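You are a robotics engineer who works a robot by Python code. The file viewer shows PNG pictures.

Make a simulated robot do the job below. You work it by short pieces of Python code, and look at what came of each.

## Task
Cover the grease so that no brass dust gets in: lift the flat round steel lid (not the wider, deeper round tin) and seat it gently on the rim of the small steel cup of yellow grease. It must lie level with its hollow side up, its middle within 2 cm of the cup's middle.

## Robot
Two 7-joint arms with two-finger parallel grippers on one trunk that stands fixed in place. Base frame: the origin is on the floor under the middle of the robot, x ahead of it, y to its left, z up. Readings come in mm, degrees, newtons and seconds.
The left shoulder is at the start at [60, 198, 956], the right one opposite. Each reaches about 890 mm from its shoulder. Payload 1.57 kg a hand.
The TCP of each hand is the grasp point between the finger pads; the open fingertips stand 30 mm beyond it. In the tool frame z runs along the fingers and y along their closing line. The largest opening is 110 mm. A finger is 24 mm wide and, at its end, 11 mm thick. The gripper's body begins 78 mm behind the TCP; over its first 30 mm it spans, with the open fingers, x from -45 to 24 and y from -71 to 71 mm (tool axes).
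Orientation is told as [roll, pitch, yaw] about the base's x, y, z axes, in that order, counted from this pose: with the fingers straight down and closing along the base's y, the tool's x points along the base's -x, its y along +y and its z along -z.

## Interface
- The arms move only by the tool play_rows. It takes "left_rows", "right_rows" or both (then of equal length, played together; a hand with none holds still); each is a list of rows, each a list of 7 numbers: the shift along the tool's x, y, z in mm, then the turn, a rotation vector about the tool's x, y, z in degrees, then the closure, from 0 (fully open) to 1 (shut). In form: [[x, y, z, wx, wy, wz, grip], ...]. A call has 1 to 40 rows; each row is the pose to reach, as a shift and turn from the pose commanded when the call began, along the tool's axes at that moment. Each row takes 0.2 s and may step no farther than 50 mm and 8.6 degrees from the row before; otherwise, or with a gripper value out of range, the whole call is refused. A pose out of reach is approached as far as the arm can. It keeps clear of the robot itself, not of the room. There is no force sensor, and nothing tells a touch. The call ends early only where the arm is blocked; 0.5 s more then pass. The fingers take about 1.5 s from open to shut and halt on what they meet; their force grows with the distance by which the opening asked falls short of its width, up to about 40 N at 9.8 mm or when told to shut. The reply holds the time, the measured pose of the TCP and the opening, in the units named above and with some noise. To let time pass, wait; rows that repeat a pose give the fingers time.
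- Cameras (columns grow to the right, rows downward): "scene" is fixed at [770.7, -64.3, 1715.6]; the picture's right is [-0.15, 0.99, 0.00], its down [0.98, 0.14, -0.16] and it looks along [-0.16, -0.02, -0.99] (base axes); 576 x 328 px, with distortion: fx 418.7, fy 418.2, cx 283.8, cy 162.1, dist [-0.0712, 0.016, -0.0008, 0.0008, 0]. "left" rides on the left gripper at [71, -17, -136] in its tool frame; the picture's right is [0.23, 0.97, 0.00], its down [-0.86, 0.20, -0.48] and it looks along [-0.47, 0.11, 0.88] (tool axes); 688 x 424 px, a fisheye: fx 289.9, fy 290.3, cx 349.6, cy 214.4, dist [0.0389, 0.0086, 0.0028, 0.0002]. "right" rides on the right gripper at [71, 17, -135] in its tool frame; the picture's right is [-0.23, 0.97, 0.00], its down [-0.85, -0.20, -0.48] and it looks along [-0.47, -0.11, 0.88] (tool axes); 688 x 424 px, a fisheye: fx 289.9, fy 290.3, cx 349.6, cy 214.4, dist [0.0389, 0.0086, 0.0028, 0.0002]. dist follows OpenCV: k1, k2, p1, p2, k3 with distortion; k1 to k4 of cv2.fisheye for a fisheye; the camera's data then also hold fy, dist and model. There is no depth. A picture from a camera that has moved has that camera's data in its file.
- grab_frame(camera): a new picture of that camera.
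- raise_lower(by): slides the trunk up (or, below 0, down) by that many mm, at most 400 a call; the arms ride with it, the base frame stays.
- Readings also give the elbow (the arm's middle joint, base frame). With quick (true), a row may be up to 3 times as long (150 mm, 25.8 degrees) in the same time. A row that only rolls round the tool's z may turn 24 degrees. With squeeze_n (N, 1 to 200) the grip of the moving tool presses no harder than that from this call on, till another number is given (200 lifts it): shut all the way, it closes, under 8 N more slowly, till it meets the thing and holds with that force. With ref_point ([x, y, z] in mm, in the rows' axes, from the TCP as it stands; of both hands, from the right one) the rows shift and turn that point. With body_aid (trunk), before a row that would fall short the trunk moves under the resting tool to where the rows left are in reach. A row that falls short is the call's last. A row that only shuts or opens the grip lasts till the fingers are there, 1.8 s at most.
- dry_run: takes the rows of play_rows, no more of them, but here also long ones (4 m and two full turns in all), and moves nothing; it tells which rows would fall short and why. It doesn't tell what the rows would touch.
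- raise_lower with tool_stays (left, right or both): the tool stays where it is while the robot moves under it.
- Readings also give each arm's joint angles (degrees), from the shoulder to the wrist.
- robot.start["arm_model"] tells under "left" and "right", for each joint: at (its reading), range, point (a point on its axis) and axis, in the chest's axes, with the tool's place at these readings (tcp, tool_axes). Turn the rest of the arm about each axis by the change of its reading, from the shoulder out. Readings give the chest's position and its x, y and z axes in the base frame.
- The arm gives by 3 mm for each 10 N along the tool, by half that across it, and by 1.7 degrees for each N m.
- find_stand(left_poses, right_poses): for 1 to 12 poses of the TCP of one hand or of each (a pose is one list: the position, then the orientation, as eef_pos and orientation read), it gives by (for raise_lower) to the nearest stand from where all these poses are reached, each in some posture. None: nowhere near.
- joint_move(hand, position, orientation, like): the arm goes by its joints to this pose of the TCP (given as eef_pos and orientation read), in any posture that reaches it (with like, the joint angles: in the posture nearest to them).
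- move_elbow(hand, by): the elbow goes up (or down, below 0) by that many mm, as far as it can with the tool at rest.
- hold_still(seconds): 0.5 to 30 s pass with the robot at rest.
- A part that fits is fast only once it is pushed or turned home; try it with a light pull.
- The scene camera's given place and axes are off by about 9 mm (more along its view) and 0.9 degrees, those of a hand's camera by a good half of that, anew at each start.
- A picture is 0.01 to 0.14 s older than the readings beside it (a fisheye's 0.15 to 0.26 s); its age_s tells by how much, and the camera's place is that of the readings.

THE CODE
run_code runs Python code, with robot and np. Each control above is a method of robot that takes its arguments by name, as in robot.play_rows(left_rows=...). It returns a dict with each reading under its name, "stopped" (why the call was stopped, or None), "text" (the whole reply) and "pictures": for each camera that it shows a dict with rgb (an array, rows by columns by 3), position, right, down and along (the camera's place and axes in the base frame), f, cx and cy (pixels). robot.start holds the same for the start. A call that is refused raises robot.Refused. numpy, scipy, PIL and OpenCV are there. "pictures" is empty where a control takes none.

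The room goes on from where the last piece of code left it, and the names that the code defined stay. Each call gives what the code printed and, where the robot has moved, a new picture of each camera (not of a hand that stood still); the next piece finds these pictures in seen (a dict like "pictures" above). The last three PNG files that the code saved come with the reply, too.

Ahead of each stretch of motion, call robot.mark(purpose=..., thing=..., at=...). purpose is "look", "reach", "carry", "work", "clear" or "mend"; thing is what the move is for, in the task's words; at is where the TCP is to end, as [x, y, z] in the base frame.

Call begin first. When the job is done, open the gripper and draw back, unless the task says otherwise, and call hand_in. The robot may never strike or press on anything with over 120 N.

Request:
begin()

```text
The code runs in /workdir/runs/start0.
time_s: 0.0
left_eef_pos: [508.5, 135.9, 972.7]
left_orientation: [0.1, -0.1, 0.0]
left_gripper_width: 109.8
left_joint angles: [-28.6, 20.2, -13.2, 85.5, -14.9, 80.8, 19.1]
left_elbow: [186.8, 239.8, 1236.3]
right_eef_pos: [452.2, -255.8, 972.2]
right_orientation: [0.0, 0.2, 0.0]
right_gripper_width: 110.0
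right_joint angles: [-5.7, 4.0, -0.5, 99.3, -20.3, 79.3, 9.5]
right_elbow: [118.1, -296.5, 1247.6]
trunk travel left (down, up): [-404.0, 186.0]
chest position: [1.5, 0.1, 956.1]
chest axes: [[1.0, -0.0002, -0.0015], [0.0002, 1.0, 0.0003], [0.0015, -0.0003, 1.0]]
at 0 s; pictures: scene, right, left
```

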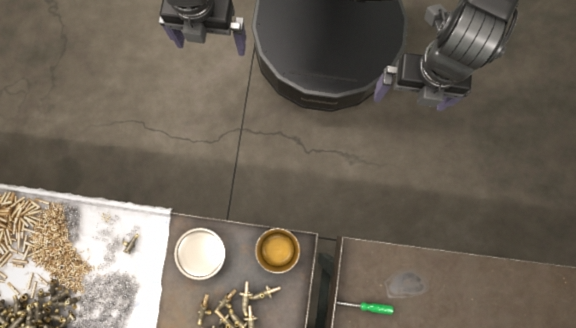

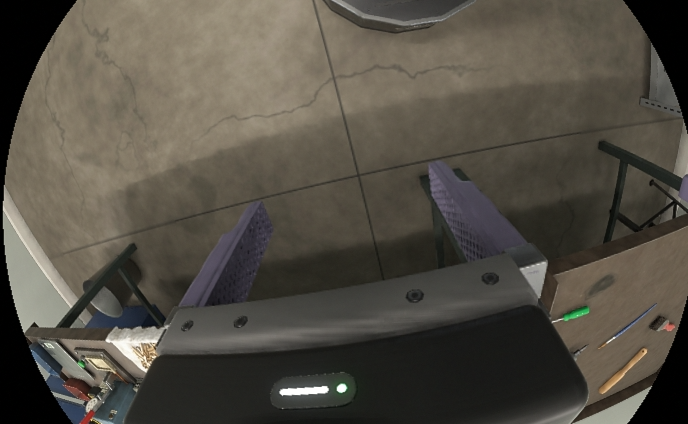

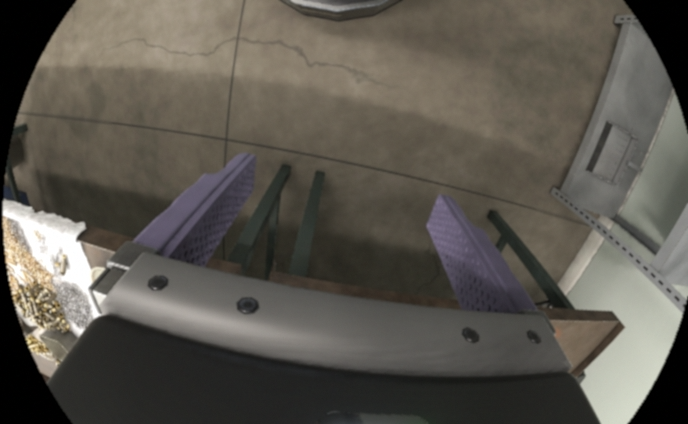

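```python
import cv2, json
from PIL import Image
s=robot.start
print(s.keys())
for k,v in s.items():
    if k not in('pictures','text'): print(k,v)
for c,p in s['pictures'].items():
    print(c,{k:(v if k!='rgb' else v.shape) for k,v in p.items()})
im=s['pictures']['scene']['rgb']
Image.fromarray(im).resize((1728,984),Image.LANCZOS).save('a.png')
Image.fromarray(im[190:328,140:360]).resize((1540,966),Image.LANCZOS).save('b.png')
```

```text
dict_keys(['stopped', 'text', 'time_s', 'left_eef_pos', 'left_orientation', 'left_gripper_width', 'left_joint angles', 'left_elbow', 'right_eef_pos', 'right_orientation', 'right_gripper_width', 'right_joint angles', 'right_elbow', 'trunk travel left (down, up)', 'chest position', 'chest axes', 'pictures', 'arm_model'])
stopped None
time_s 0.0
left_eef_pos [508.5, 135.9, 972.7]
left_orientation [0.1, -0.1, 0.0]
left_gripper_width 109.8
left_joint angles [-28.6, 20.2, -13.2, 85.5, -14.9, 80.8, 19.1]
left_elbow [186.8, 239.8, 1236.3]
right_eef_pos [452.2, -255.8, 972.2]
right_orientation [0.0, 0.2, 0.0]
right_gripper_width 110.0
right_joint angles [-5.7, 4.0, -0.5, 99.3, -20.3, 79.3, 9.5]
right_elbow [118.1, -296.5, 1247.6]
trunk travel left (down, up) [-404.0, 186.0]
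chest position [1.5, 0.1, 956.1]
chest axes [[1.0, -0.0002, -0.0015], [0.0002, 1.0, 0.0003], [0.0015, -0.0003, 1.0]]
arm_model {'left': {'at': [-28.57, 20.21, -13.18, 85.46, -14.94, 80.77, 19.11], 'range': [[-129.0, 129.0], [-84.0, 118.0], [-147.0, 147.0], [2.0, 147.0], [-164.0, 164.0], [-81.0, 81.0], [-172.0, 172.0]], 'point': [[58.8, 143.7, -150.3], [58.6, 198.7, 0.3], [86.5, 214.2, 87.0], [184.5, 238.0, 280.9], [292.7, 210.3, 298.4], [505.3, 136.6, 262.4], [505.4, 136.5, 192.4]], 'axis': [[-0.0014, 0.3432, 0.9393], [0.4786, 0.8249, -0.3007], [-0.302, -0.1669, -0.9386], [0.278, 0.9263, -0.2542], [-0.9329, 0.3234, 0.1582], [0.3276, 0.9448, 0.0004], [-0.0022, 0.0004, 1.0]], 'slides': [False, False, False, False, False, False, False], 'tcp': [505.8, 136.5, 19.3], 'tool_axes': [[-1.0, 0.0002, -0.0022], [0.0002, 1.0, -0.0004], [0.0022, -0.0004, -1.0]]}, 'right': {'at': [-5.7, 3.97, -0.5, 99.28, -20.3, 79.3, 9.47], 'range': [[-129.0, 129.0], [-84.0, 118.0], [-147.0, 147.0], [2.0, 147.0], [-164.0, 164.0], [-81.0, 81.0], [-172.0, 172.0]], 'point': [[58.8, -143.2, -150.2], [58.6, -198.1, 0.4], [64.8, -229.1, 87.2], [115.2, -297.5, 288.6], [227.3, -291.5, 302.2], [448.2, -254.7, 260.4], [448.4, -254.7, 190.4]], 'axis': [[0.0014, 0.3426, -0.9395], [-0.0999, 0.9348, 0.3408], [0.0675, -0.3353, 0.9397], [-0.0912, 0.9358, 0.3405], [0.9696, 0.1614, -0.1838], [-0.1643, 0.9864, -0.0005], [0.002, -0.0002, -1.0]], 'slides': [False, False, False, False, False, False, False], 'tcp': [448.7, -254.8, 17.4], 'tool_axes': [[-1.0, 0.0002, -0.002], [0.0002, 1.0, -0.0002], [0.002, -0.0002, -1.0]]}}
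scene {'position': array([ 770.7,  -64.3, 1715.6]), 'right': array([-0.1462,  0.9892,  0.    ]), 'down': array([ 0.9768,  0.1444, -0.158 ]), 'along': array([-0.1563, -0.0231, -0.9874]), 'f': 418.7, 'cx': 283.8, 'cy': 162.1, 'fy': 418.2, 'dist': array([-0.0712,  0.016 , -0.0008,  0.0008,  0.    ]), 'model': 'radial', 'age_s': 0.08, 'rgb': (328, 576, 3)}
right {'position': array([ 380.3, -239.2, 1107.6]), 'right': array([2.273e-01, 9.739e-01, 9.000e-04]), 'down': array([ 0.8558, -0.2001,  0.477 ]), 'along': array([ 0.4647, -0.1077, -0.8789]), 'f': 289.9, 'cx': 349.6, 'cy': 214.4, 'fy': 290.3, 'dist': array([0.0389, 0.0086, 0.0028, 0.0002]), 'model': 'fisheye', 'age_s': 0.234, 'rgb': (424, 688, 3)}
left {'position': array([ 437.5,  117.6, 1109.7]), 'right': array([-2.283e-01,  9.735e-01,  3.000e-04]), 'down': array([0.8561, 0.2006, 0.4763]), 'along': array([ 0.4636,  0.1091, -0.8793]), 'f': 289.9, 'cx': 349.6, 'cy': 214.4, 'fy': 290.3, 'dist': array([0.0389, 0.0086, 0.0028, 0.0002]), 'model': 'fisheye', 'age_s': 0.231, 'rgb': (424, 688, 3)}
at 0 s; pictures: a.png, b.png
```

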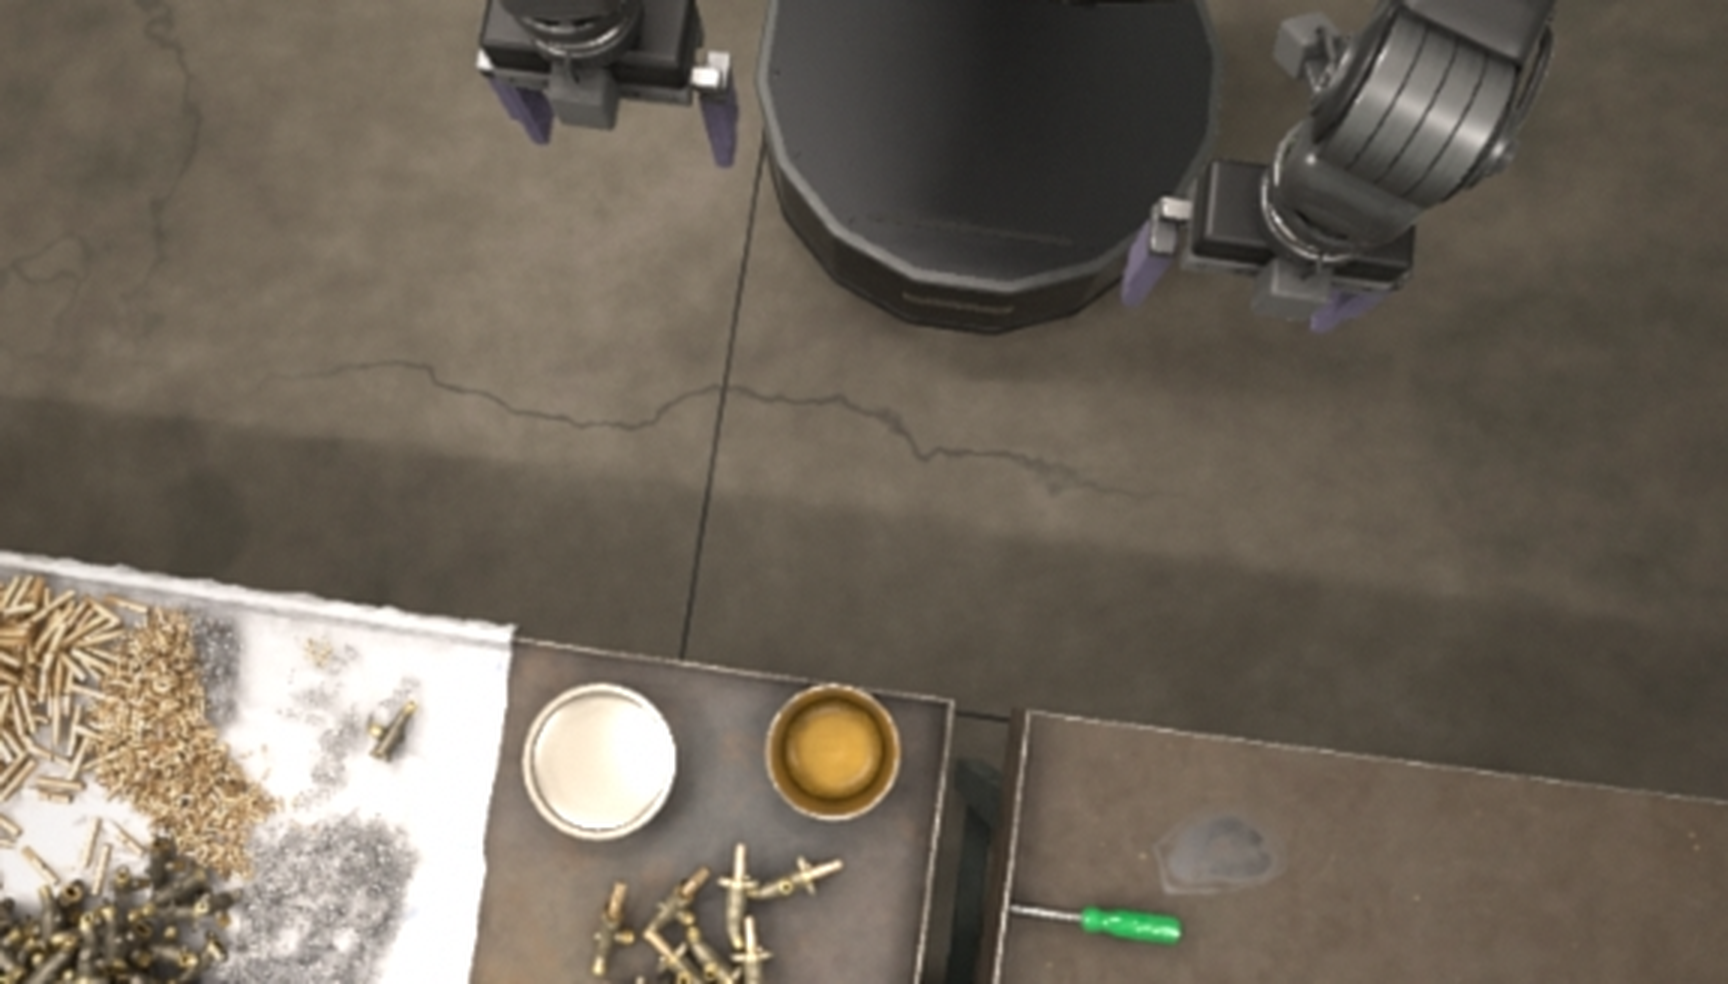

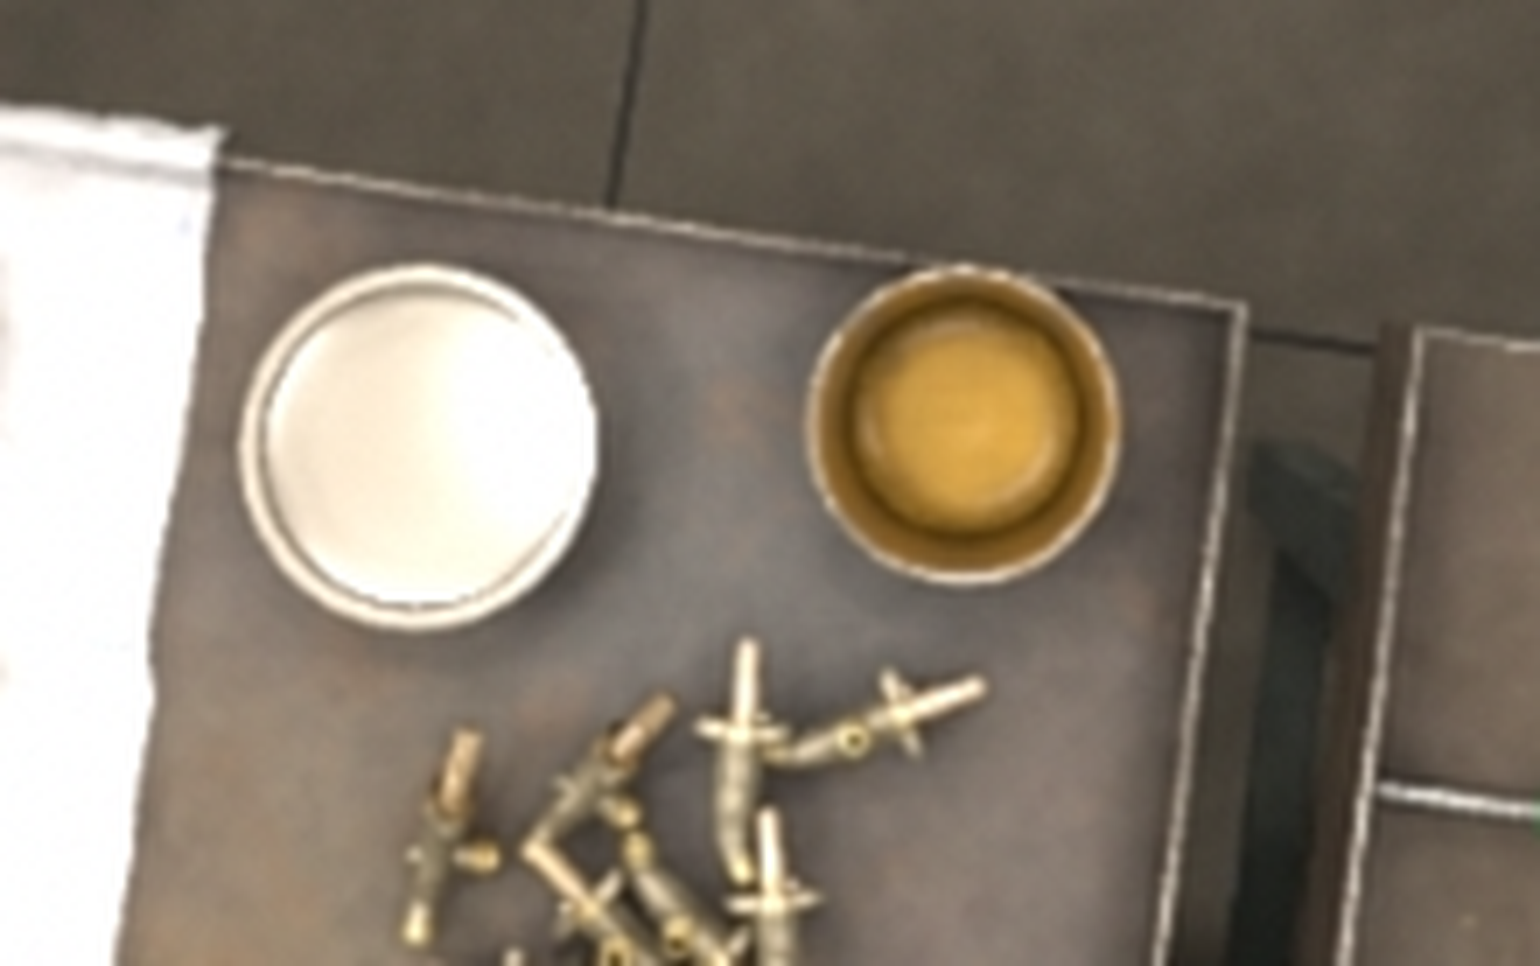

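```python
P0=s['pictures']
def ray(p,u,v):
    K=np.array([[p['f'],0,p['cx']],[0,p['fy'],p['cy']],[0,0,1.]])
    pt=np.array([[[u,v]]],float)
    if p['model']=='fisheye':
        # own inverse
        x=(u-p['cx'])/p['f']; y=(v-p['cy'])/p['fy']; td=np.hypot(x,y); k=p['dist']; t=td
        for i in range(30):
            t=t-(t*(1+k[0]*t**2+k[1]*t**4+k[2]*t**6+k[3]*t**8)-td)/(1+3*k[0]*t**2+5*k[1]*t**4+7*k[2]*t**6+9*k[3]*t**8)
        d=np.array([x/td*np.sin(t),y/td*np.sin(t),np.cos(t)]) if td>1e-9 else np.array([0,0,1.])
    else:
        x,y=cv2.undistortPoints(pt,K,np.array(p['dist']))[0,0]; d=np.array([x,y,1.])
    d=d[0]*np.array(p['right'])+d[1]*np.array(p['down'])+d[2]*np.array(p['along'])
    return np.array(p['position'],float),d/np.linalg.norm(d)
def proj(p,X):
    X=np.atleast_2d(np.array(X,float))-p['position']
    c=np.stack([X@p['right'],X@p['down'],X@p['along']],1); k=p['dist']
    if p['model']=='fisheye':
        r=np.hypot(c[:,0],c[:,1]); t=np.arctan2(r,c[:,2]); td=t*(1+k[0]*t**2+k[1]*t**4+k[2]*t**6+k[3]*t**8)
        x=c[:,0]/r*td; y=c[:,1]/r*td
    else:
        x0=c[:,0]/c[:,2]; y0=c[:,1]/c[:,2]; r2=x0**2+y0**2; f=1+k[0]*r2+k[1]*r2**2+k[4]*r2**3
        x=x0*f+2*k[2]*x0*y0+k[3]*(r2+2*x0**2); y=y0*f+k[2]*(r2+2*y0**2)+2*k[3]*x0*y0
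    return np.stack([x*p['f']+p['cx'],y*p['fy']+p['cy']],1)
def onz(p,u,v,z):
    o,d=ray(p,u,v); return o+d*(z-o[2])/d[2]
def tri(*obs):
    A=np.zeros((3,3));b=np.zeros(3);R=[ray(*o) for o in obs]
    for o,d in R:
        M=np.eye(3)-np.outer(d,d);A+=M;b+=M@o
    X=np.linalg.solve(A,b)
    return X,[np.linalg.norm(np.cross(X-o,d)) for o,d in R]
def crop(p,x0,y0,x1,y1,k,name):
    Image.fromarray(p['rgb'][y0:y1,x0:x1]).resize(((x1-x0)*k,(y1-y0)*k),Image.BICUBIC).save(name)
crop(P0['right'],0,280,220,424,7,'a.png')
crop(P0['right'],500,200,688,424,5,'b.png')
crop(P0['left'],0,170,180,424,5,'c.png')
print(tri((P0['scene'],377,308),(P0['right'],576,314)))
print(tri((P0['scene'],406,285),(P0['right'],600,286)))
```

```text
(array([915.33646251, 157.41186756, 769.84590777]), [np.float64(6.409229380258871), np.float64(6.409229380258881)])
(array([859.50198048, 217.81047086, 758.91899859]), [np.float64(7.641490550384769), np.float64(7.641490550384587)])
at 0 s; pictures: a.png, b.png, c.png
```

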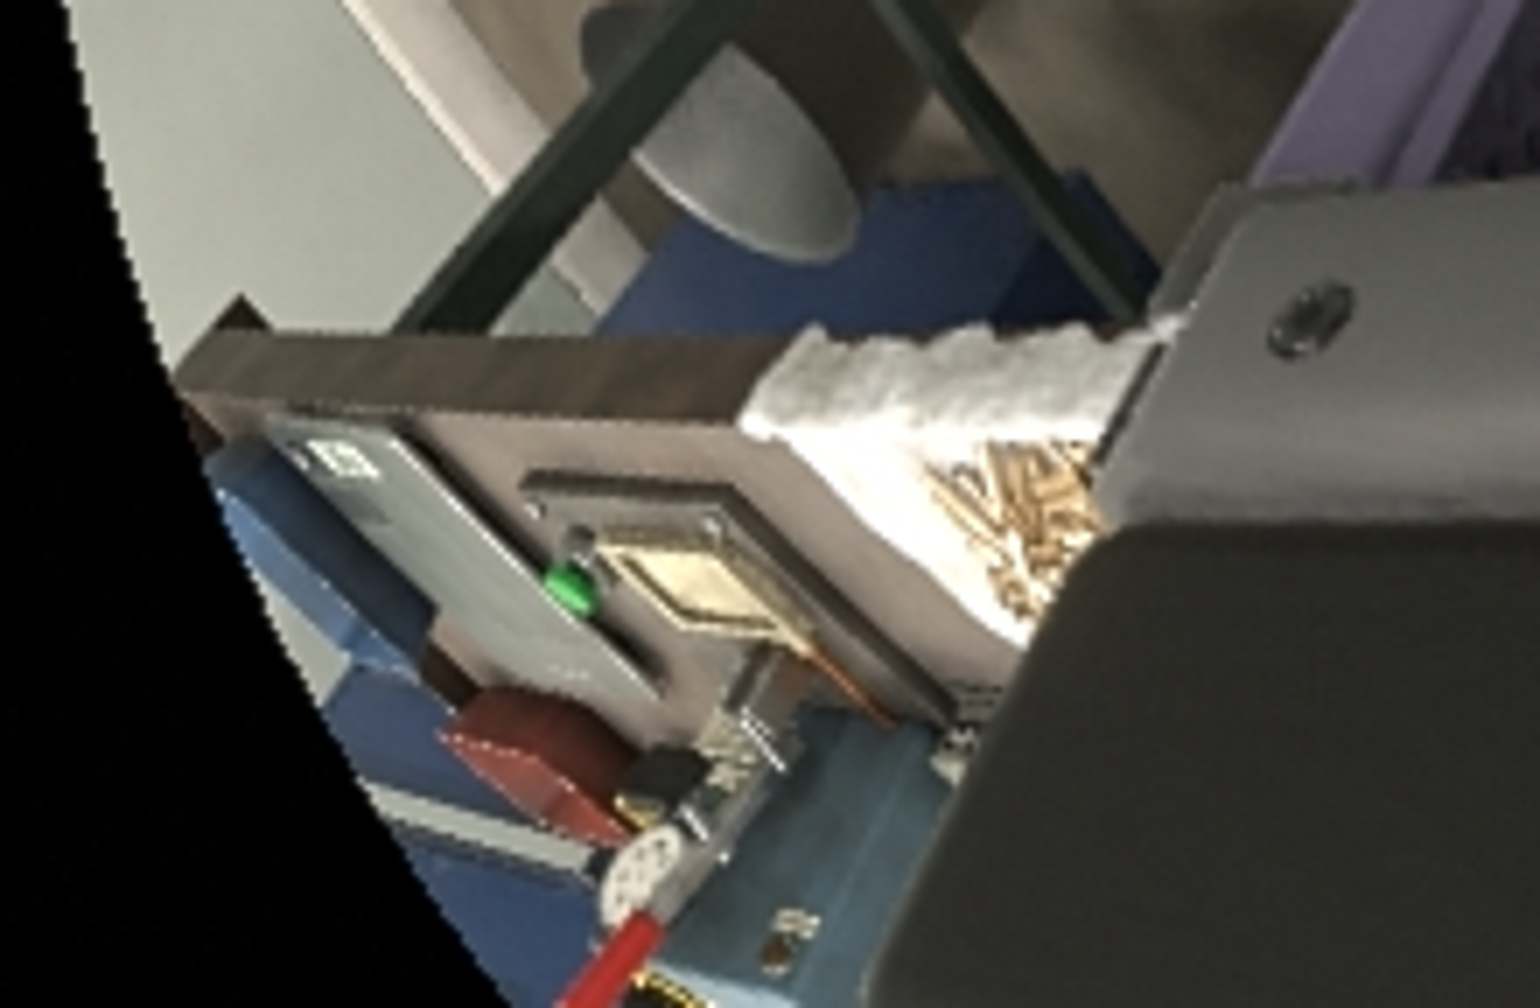

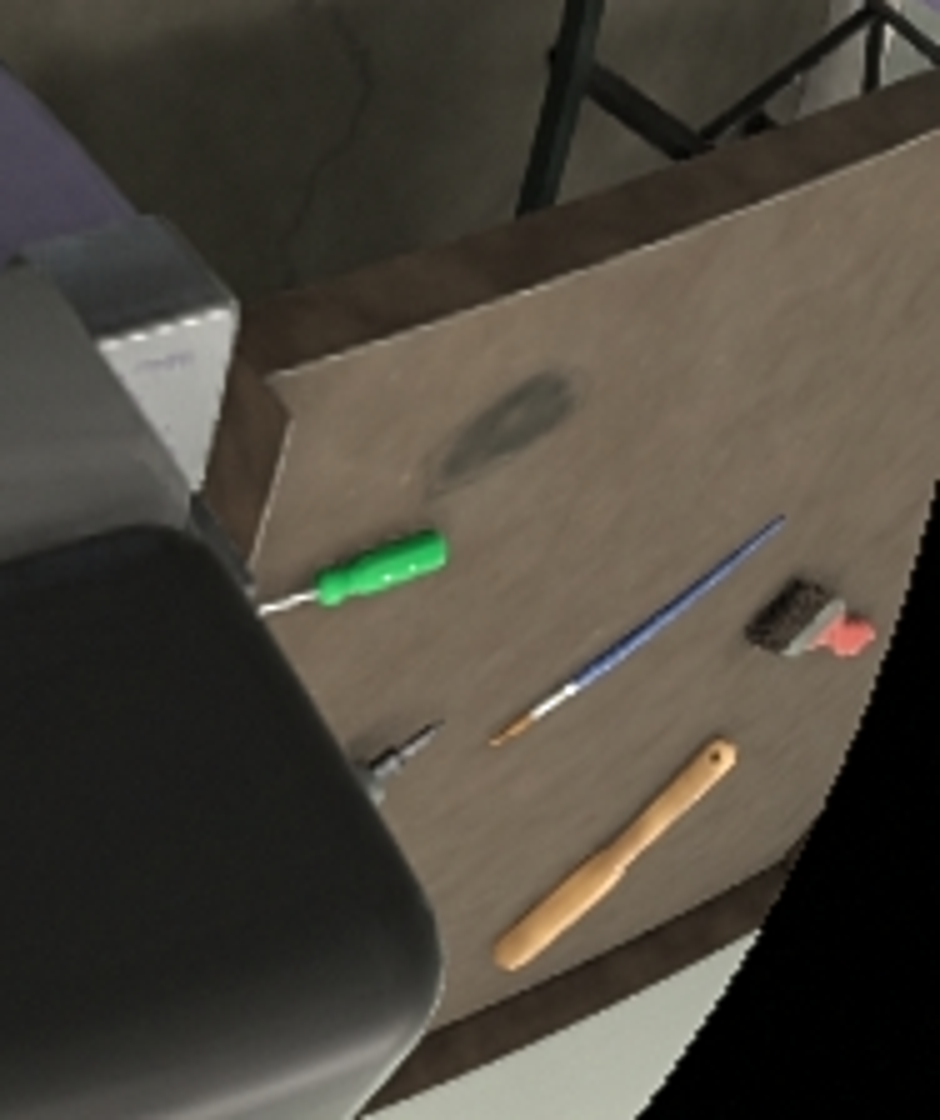

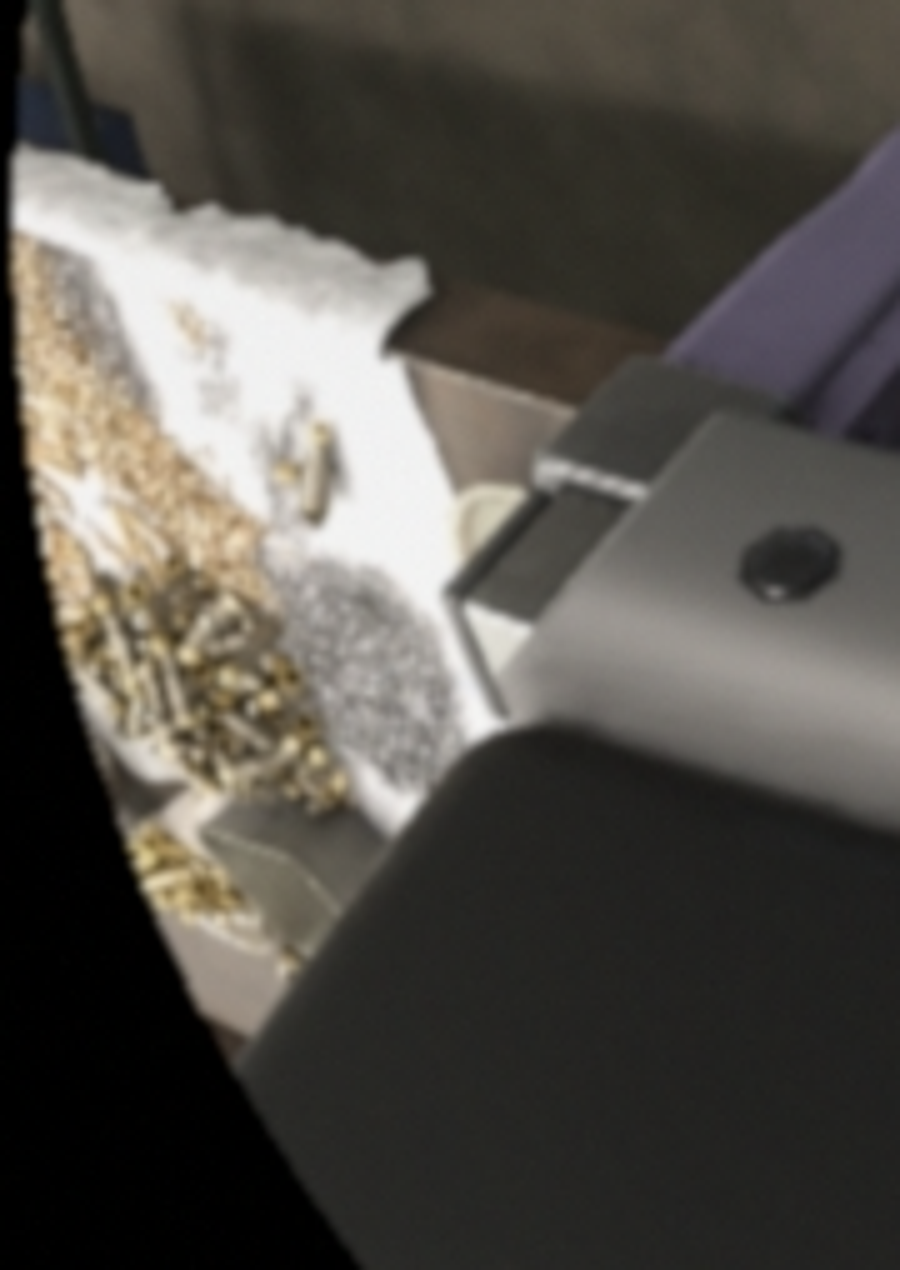

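```python
S=P0['scene']
def b2(x,y): return 140+(x+.5)/7-.5,190+(y+.5)/7-.5
for z in (760,775,800,820):
    for n,pts in (('lid',[(240,448),(600,445),(422,262),(415,632)]),('cup',[(806,425),(1122,425),(965,262),(962,586)])):
        Q=np.array([onz(S,*b2(*q),z) for q in pts]); print(z,n,Q.mean(0).round(1),np.linalg.norm(Q[0]-Q[1]).round(1),np.linalg.norm(Q[2]-Q[3]).round(1))
print('corner',tri((S,*b2(1420,330)),(P0['right'],500+275/5,200+378/5)))
print('cloth corner',tri((S,*b2(220,160)),(P0['left'],390/5,170+350/5)))
print('part',tri((S,131,243),(P0['left'],315/5,170+478/5)))
print(onz(S,*b2(220,160),760),onz(S,*b2(1245,305),760),onz(S,*b2(1420,330),760))
```

```text
760 lid [ 853. -244.  760.] 116.4 117.3
760 cup [819.8 -71.9 760. ] 101.3 102.6
775 lid [ 851.7 -241.2  775. ] 114.5 115.5
775 cup [819.  -71.8 775. ] 99.7 101.0
800 lid [ 849.5 -236.5  800. ] 111.5 112.4
800 cup [817.7 -71.6 800. ] 97.1 98.3
820 lid [ 847.8 -232.7  820. ] 109.1 110.0
820 cup [816.7 -71.5 820. ] 94.9 96.2
corner (array([771.30869306,  64.46195457, 766.05367593]), [np.float64(4.40706657097966), np.float64(4.407066570979676)])
cloth corner (array([ 773.11125645, -316.44167372,  786.3797004 ]), [np.float64(1.0727657167534759), np.float64(1.0727657167534776)])
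part (array([ 853.2110511 , -389.3133565 ,  792.89243398]), [np.float64(2.2962362437575825), np.float64(2.296236243757621)])
[ 772.40291201 -324.41124575  760.        ] [769.13246279  12.13536469 760.        ] [768.93692321  69.06502532 760.        ]
at 0 s; pictures: none, as the robot has not moved
```

```python
from scipy.spatial.transform import Rotation as Ro, Slerp
R0=np.diag([-1.,1,-1])
def Rm(o): return Ro.from_euler('xyz',o,degrees=True).as_matrix()@R0
def eul(R): return Ro.from_matrix(R@R0.T).as_euler('xyz',degrees=True)
cmd={'p':np.array(s['right_eef_pos'],float),'R':Rm(s['right_orientation']),'g':0.}
def row(p,R,g):
    return list(map(float,list(cmd['R'].T@(np.array(p)-cmd['p']))+list(np.degrees(Ro.from_matrix(cmd['R'].T@R).as_rotvec()))+[g]))
for t in (35,40,45,50):
    R=Rm([0,-t,0])
    corner=np.array([850,-294,783.])
    p=corner-R@np.array([12,0,30.])
    pre=np.array([700,-290,900.])
    r=robot.dry_run(right_rows=[row(pre,R,0),row(p+[0,0,40],R,0),row(p,R,0),row(p+[0,0,90],R,0),row(p+[-33,167,90],R,0),row(p+[-33,167,50],R,0)])
    print(t,p.round(),r['text'])
```

```text
35 [ 843. -294.  814.] right hand would fall short: row 2, 3, 4, 5 (row 2: the arm is stretched; short by 10.0 mm and 0.0 degrees; another posture of the arm reaches the last pose; with body_aid the robot looks for a place from which the rows are in reach)
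40 [ 840. -294.  814.] every row is in reach
45 [ 837. -294.  813.] every row is in reach
50 [ 835. -294.  811.] every row is in reach
at 0 s; pictures: scene
```

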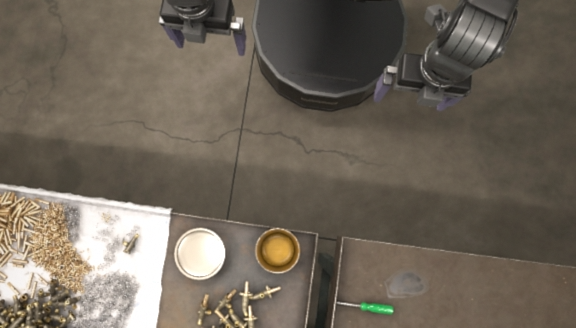

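```python
def path(wps,n,ease=True):
    # wps: list of (p,R,g); smooth spline from the commanded pose through them, n rows
    from scipy.interpolate import PchipInterpolator
    ps=np.array([cmd['p']]+[w[0] for w in wps],float); Rs=[cmd['R']]+[w[1] for w in wps]; gs=np.array([cmd['g']]+[w[2] for w in wps])
    d=[max(np.linalg.norm(ps[i+1]-ps[i]),5*np.degrees(Ro.from_matrix(Rs[i].T@Rs[i+1]).magnitude()),1e-3) for i in range(len(wps))]
    t=np.r_[0,np.cumsum(d)]/sum(d)
    u=np.arange(1,n+1)/n
    if ease: u=0.35*u+0.65*(0.5-0.5*np.cos(np.pi*u))
    u=np.clip(u,0,1); t[-1]=1
    P=PchipInterpolator(t,ps)(u); RR=Slerp(t,Ro.from_matrix(np.array(Rs)))(u).as_matrix(); G=np.interp(u,t,gs)
    return [(P[i],RR[i],G[i]) for i in range(n)]
log=[]
def play(poses,**kw):
    rows=[row(*q) for q in poses]
    r=robot.play_rows(right_rows=rows,**kw)
    if r['stopped'] is None:
        cmd['p'],cmd['R'],cmd['g']=np.array(poses[-1][0],float),poses[-1][1],poses[-1][2]
    print(r['text']); log.append(r); return r
Rg=Rm([0,-42,0])
robot.mark(purpose='reach',thing='flat round steel lid',at=[725,-285,915])
r=play(path([([725,-285,915],Rg,0.)],10))
```

```text
time_s: 3.1
left_eef_pos: [508.4, 136.0, 972.5]
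left_orientation: [0.1, 0.0, 0.0]
left_gripper_width: 109.8
left_joint angles: [-28.6, 20.1, -13.2, 85.6, -15.0, 80.8, 19.1]
left_elbow: [186.8, 239.8, 1236.3]
right_eef_pos: [721.9, -283.0, 917.6]
right_orientation: [0.0, -42.0, 0.0]
right_gripper_width: 110.0
right_joint angles: [1.2, 27.6, -3.3, 84.6, -25.2, 25.6, 7.1]
right_elbow: [237.5, -293.0, 1193.8]
right joints allow a turn about the tool's z of: [220.0, -200.0]
trunk travel left (down, up): [-404.0, 186.0]
chest position: [1.9, 0.1, 956.1]
chest axes: [[1.0, 0.0, -0.0019], [0.0, 1.0, 0.0003], [0.0019, -0.0003, 1.0]]
at 3 s; pictures: scene, right
```

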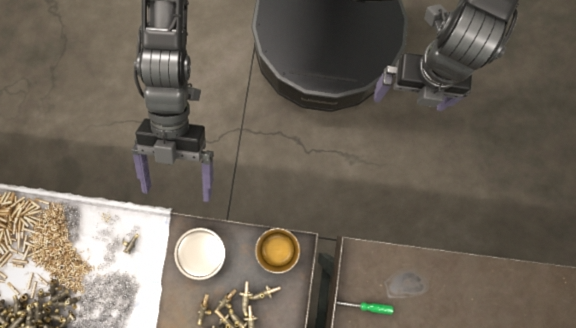

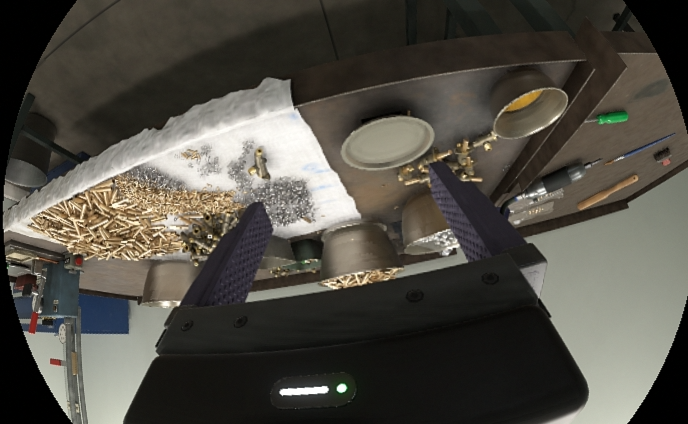

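```python
P1=dict(seen); H1=P1['right']
print({k:v for k,v in H1.items() if k!='rgb'})
def cropr(p,x0,y0,x1,y1,k,name,gam=1.0):
    a=(255*(p['rgb'][y0:y1,x0:x1]/255.)**gam).astype(np.uint8)
    Image.fromarray(a).resize(((x1-x0)*k,(y1-y0)*k),Image.BICUBIC).rotate(180).save(name)
cropr(H1,120,20,640,320,3,'a.png',0.75)
def cropg(p,x0,y0,x1,y1,k,name,gam=1.0):
    a=(255*(p['rgb'][y0:y1,x0:x1]/255.)**gam).astype(np.uint8)
    Image.fromarray(a).resize(((x1-x0)*k,(y1-y0)*k),Image.BICUBIC).save(name)
cropg(H1,325,90,455,190,10,'b.png',0.7)
cropg(H1,470,50,600,150,10,'c.png',0.7)
```

```text
{'position': array([ 578.7, -268.3,  971. ]), 'right': array([0.1629, 0.9746, 0.1536]), 'down': array([ 0.3138, -0.1988,  0.9284]), 'along': array([ 0.9354, -0.103 , -0.3382]), 'f': 289.9, 'cx': 349.6, 'cy': 214.4, 'fy': 290.3, 'dist': array([0.0389, 0.0086, 0.0028, 0.0002]), 'model': 'fisheye', 'age_s': 0.23}
at 3 s; pictures: a.png, b.png, c.png
```

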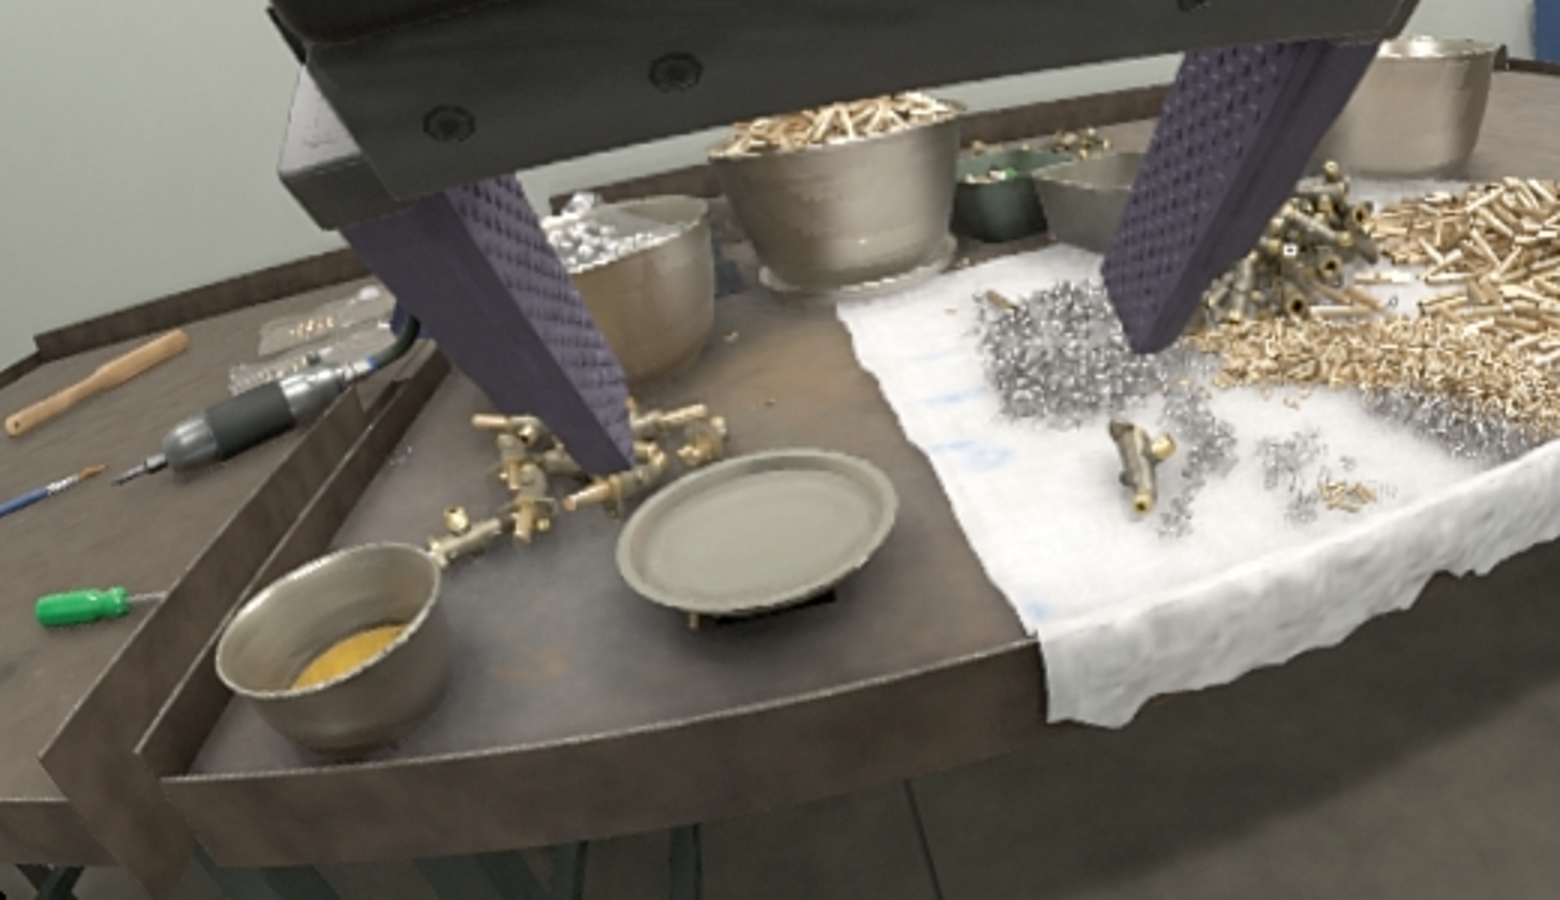

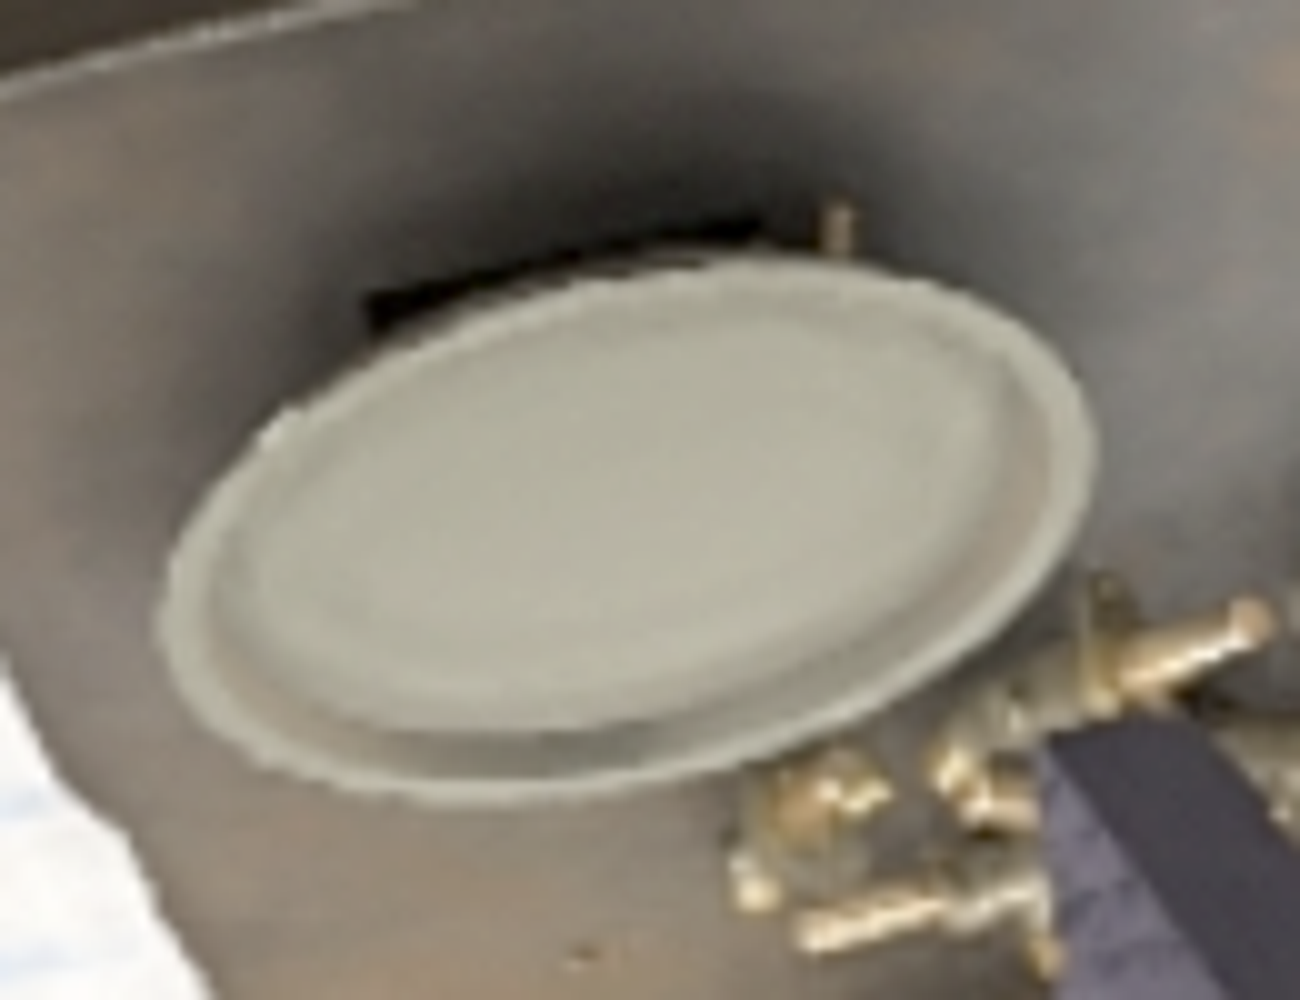

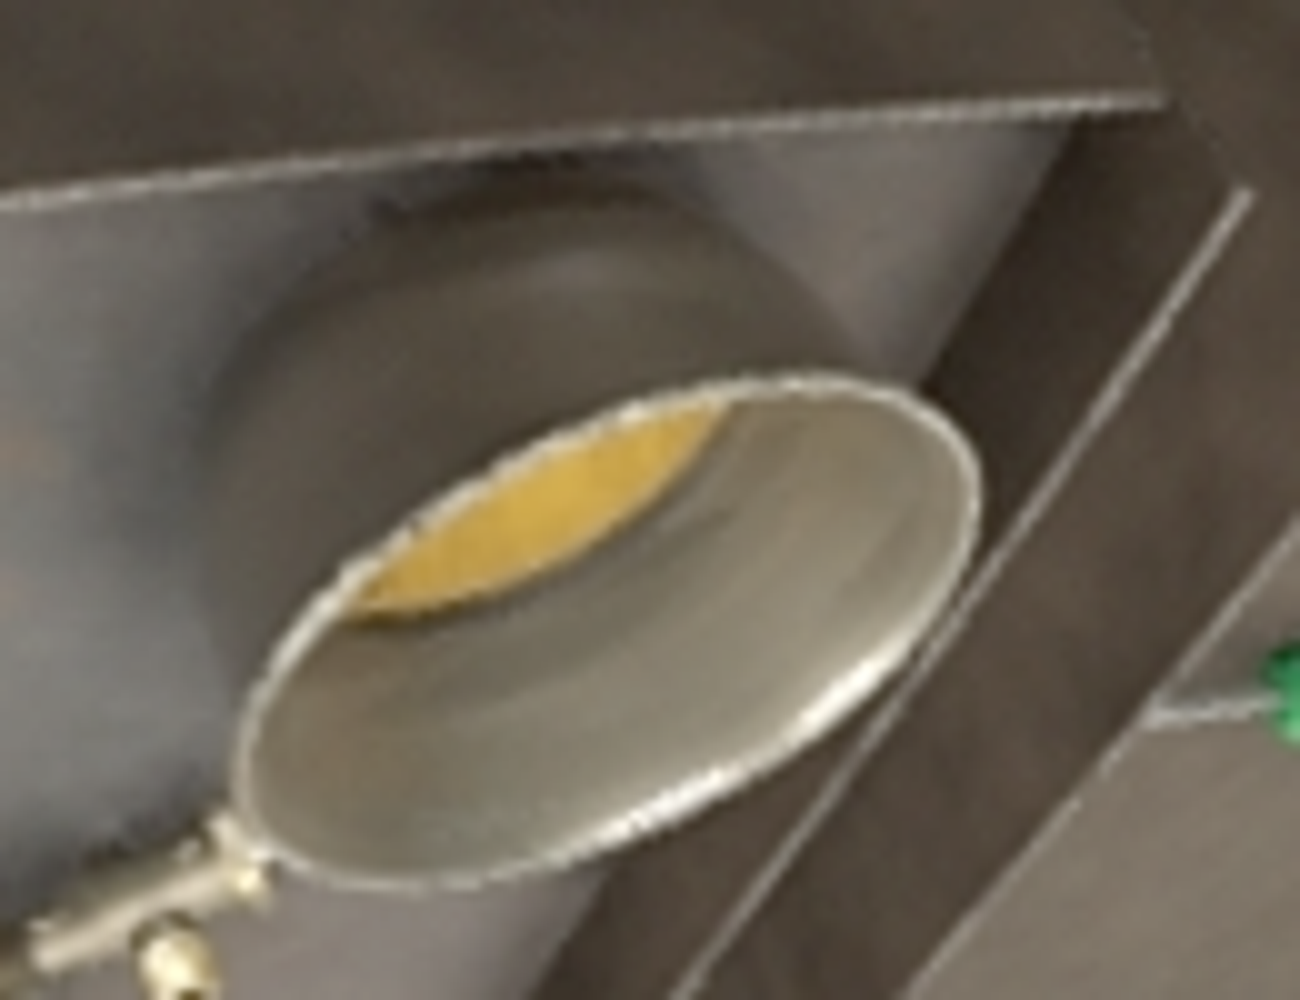

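```python
from scipy.optimize import least_squares
from scipy.ndimage import map_coordinates
def grabavg(c,n=5):
    ps=[robot.grab_frame(camera=c)['pictures'][c] for i in range(n)]
    p=dict(ps[-1]); p['rgb']=np.mean([q['rgb'].astype(float) for q in ps],0)
    for k in('position','right','down','along'): p[k]=np.mean([q[k] for q in ps],0)
    return p
H1=grabavg('right'); S1=grabavg('scene')
def circ(c,r,n=72,nrm=None):
    a=np.linspace(0,2*np.pi,n,endpoint=False); return np.array(c)+r*np.stack([np.cos(a),np.sin(a),0*a],1)
def cp(x0,y0,k,pts): return [(x0+(x+.5)/k-.5,y0+(y+.5)/k-.5) for x,y in pts]
lidH=cp(325,90,10,[(158,620),(185,555),(270,430),(430,335),(600,278),(780,255),(940,285),(1050,350),(1098,450),(1070,550),(950,665),(760,760),(600,797),(470,806),(300,785),(200,720)])
cupH=cp(470,50,10,[(240,780),(270,680),(350,575),(500,465),(650,405),(800,378),(920,405),(975,490),(950,600),(850,700),(700,790),(550,860),(420,885),(300,865)])
def fitplane(p,pts,z):
    Q=np.array([onz(p,u,v,z) for u,v in pts])
    f=lambda x: np.hypot(Q[:,0]-x[0],Q[:,1]-x[1])-x[2]
    o=least_squares(f,[*Q.mean(0)[:2],50]); return o.x.round(1),np.std(o.fun).round(2)
lidS=[b2(*q) for q in [(240,448),(600,445),(422,262),(415,632)]]
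cupS=[b2(*q) for q in [(812,425),(1116,425),(965,268),(962,580)]]
for z in (790,800,810,820,830,840):
    print(z,'lid',fitplane(H1,lidH,z),fitplane(S1,lidS,z),'cup',fitplane(H1,cupH,z),fitplane(S1,cupS,z))
print('cloth corner',tri((S1,*b2(220,160)),(H1,640-1035/3,320-635/3)))
print('bench corner',tri((S1,*b2(1245,305)),(H1,*cp(470,50,10,[(1250,195)])[0])))
print('part',tri((S1,131,243),(H1,640-1135/3,320-465/3)))
print('screwdriver',tri((S1,377,308),(H1,640-85/3,320-607/3)))
```

```text
790 lid (array([ 874.7, -242.6,   56.8]), np.float64(0.56)) (array([ 850.2, -238.2,   56.6]), np.float64(0.23)) cup (array([858.8, -59.1,  50.9]), np.float64(1.05)) (array([817.9, -71.7,  47.5]), np.float64(0.32))
800 lid (array([ 858.4, -244. ,   53.7]), np.float64(0.53)) (array([ 849.3, -236.3,   56. ]), np.float64(0.23)) cup (array([843.3, -70.7,  48.1]), np.float64(0.99)) (array([817.4, -71.6,  47. ]), np.float64(0.32))
810 lid (array([ 842. , -245.4,   50.5]), np.float64(0.49)) (array([ 848.5, -234.4,   55.4]), np.float64(0.23)) cup (array([827.8, -82.2,  45.3]), np.float64(0.93)) (array([816.9, -71.5,  46.5]), np.float64(0.31))
820 lid (array([ 825.7, -246.8,   47.4]), np.float64(0.46)) (array([ 847.6, -232.5,   54.8]), np.float64(0.23)) cup (array([812.3, -93.8,  42.5]), np.float64(0.87)) (array([816.4, -71.4,  46. ]), np.float64(0.31))
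830 lid (array([ 809.3, -248.3,   44.3]), np.float64(0.43)) (array([ 846.8, -230.7,   54.1]), np.float64(0.22)) cup (array([ 796.9, -105.3,   39.6]), np.float64(0.82)) (array([815.9, -71.4,  45.5]), np.float64(0.31))
840 lid (array([ 792.9, -249.7,   41.1]), np.float64(0.4)) (array([ 845.9, -228.8,   53.5]), np.float64(0.22)) cup (array([ 781.4, -116.9,   36.8]), np.float64(0.76)) (array([815.4, -71.3,  45. ]), np.float64(0.3))
cloth corner (array([ 772.2594568 , -319.46027437,  790.7104753 ]), [np.float64(3.2899060364565775), np.float64(3.2899060364566464)])
bench corner (array([776.00808701,   4.16118611, 790.13401843]), [np.float64(8.794690392372933), np.float64(8.794690392372992)])
part (array([ 851.97708072, -391.9995684 ,  789.5723645 ]), [np.float64(0.21983804915753283), np.float64(0.21983804915742994)])
screwdriver (array([918.55425009, 156.64427632, 771.54660248]), [np.float64(8.979306623922666), np.float64(8.979306623922723)])
at 3 s; pictures: none, as the robot has not moved
```

```python
g=robot.grab_frame(camera='right'); print(g['text'])
print(H1['position'])
def toolpose_from_cam(p): pass
r1=log[-1]
T1p=np.array(r1['right_eef_pos']); T1R=Rm(r1['right_orientation'])
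def show(p,x0,y0,x1,y1,k,name,gam=1.0,marks=None,grid=False):
    a=(255*(np.clip(p['rgb'][y0:y1,x0:x1],0,255)/255.)**gam).astype(np.uint8)
    a=np.array(Image.fromarray(a).resize(((x1-x0)*k,(y1-y0)*k),Image.BICUBIC))
    if marks is not None:
        for i,M in enumerate(marks):
            col=[(255,0,0),(0,255,0),(0,128,255),(255,255,0),(255,0,255)][i%5]
            for u,v in M: cv2.circle(a,(int(round((u-x0+.5)*k-.5)),int(round((v-y0+.5)*k-.5))),2,col,-1)
    Image.fromarray(a).save(name)
tips=np.array([[x,y,30] for x in(-12,12) for y in(-66,-55,55,66)],float)
W=T1p+tips@T1R.T
show(H1,220,140,500,280,5,'a.png',0.6,[proj(H1,W)])
show(S1,120,130,230,215,12,'b.png',0.7,[proj(S1,W)])
print(proj(H1,W),proj(S1,W))
```

```text
taken
[ 578.7 -268.3  971. ]
[[260.24466659 225.04604142]
 [274.85695034 221.94838513]
 [438.62148361 188.09833139]
 [454.77575002 184.84532606]
 [247.36522402 193.96180499]
 [262.49086531 190.20253771]
 [434.83936744 152.64495264]
 [451.89398233 149.44920492]] [[141.40617639 196.70385285]
 [146.83815921 197.55000958]
 [201.82610891 206.03312966]
 [207.38399901 206.88209869]
 [145.80054038 188.5225992 ]
 [151.12000914 189.34261664]
 [204.94398487 197.57197876]
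 [210.38200574 198.39647984]]
at 3 s; pictures: a.png, b.png
```

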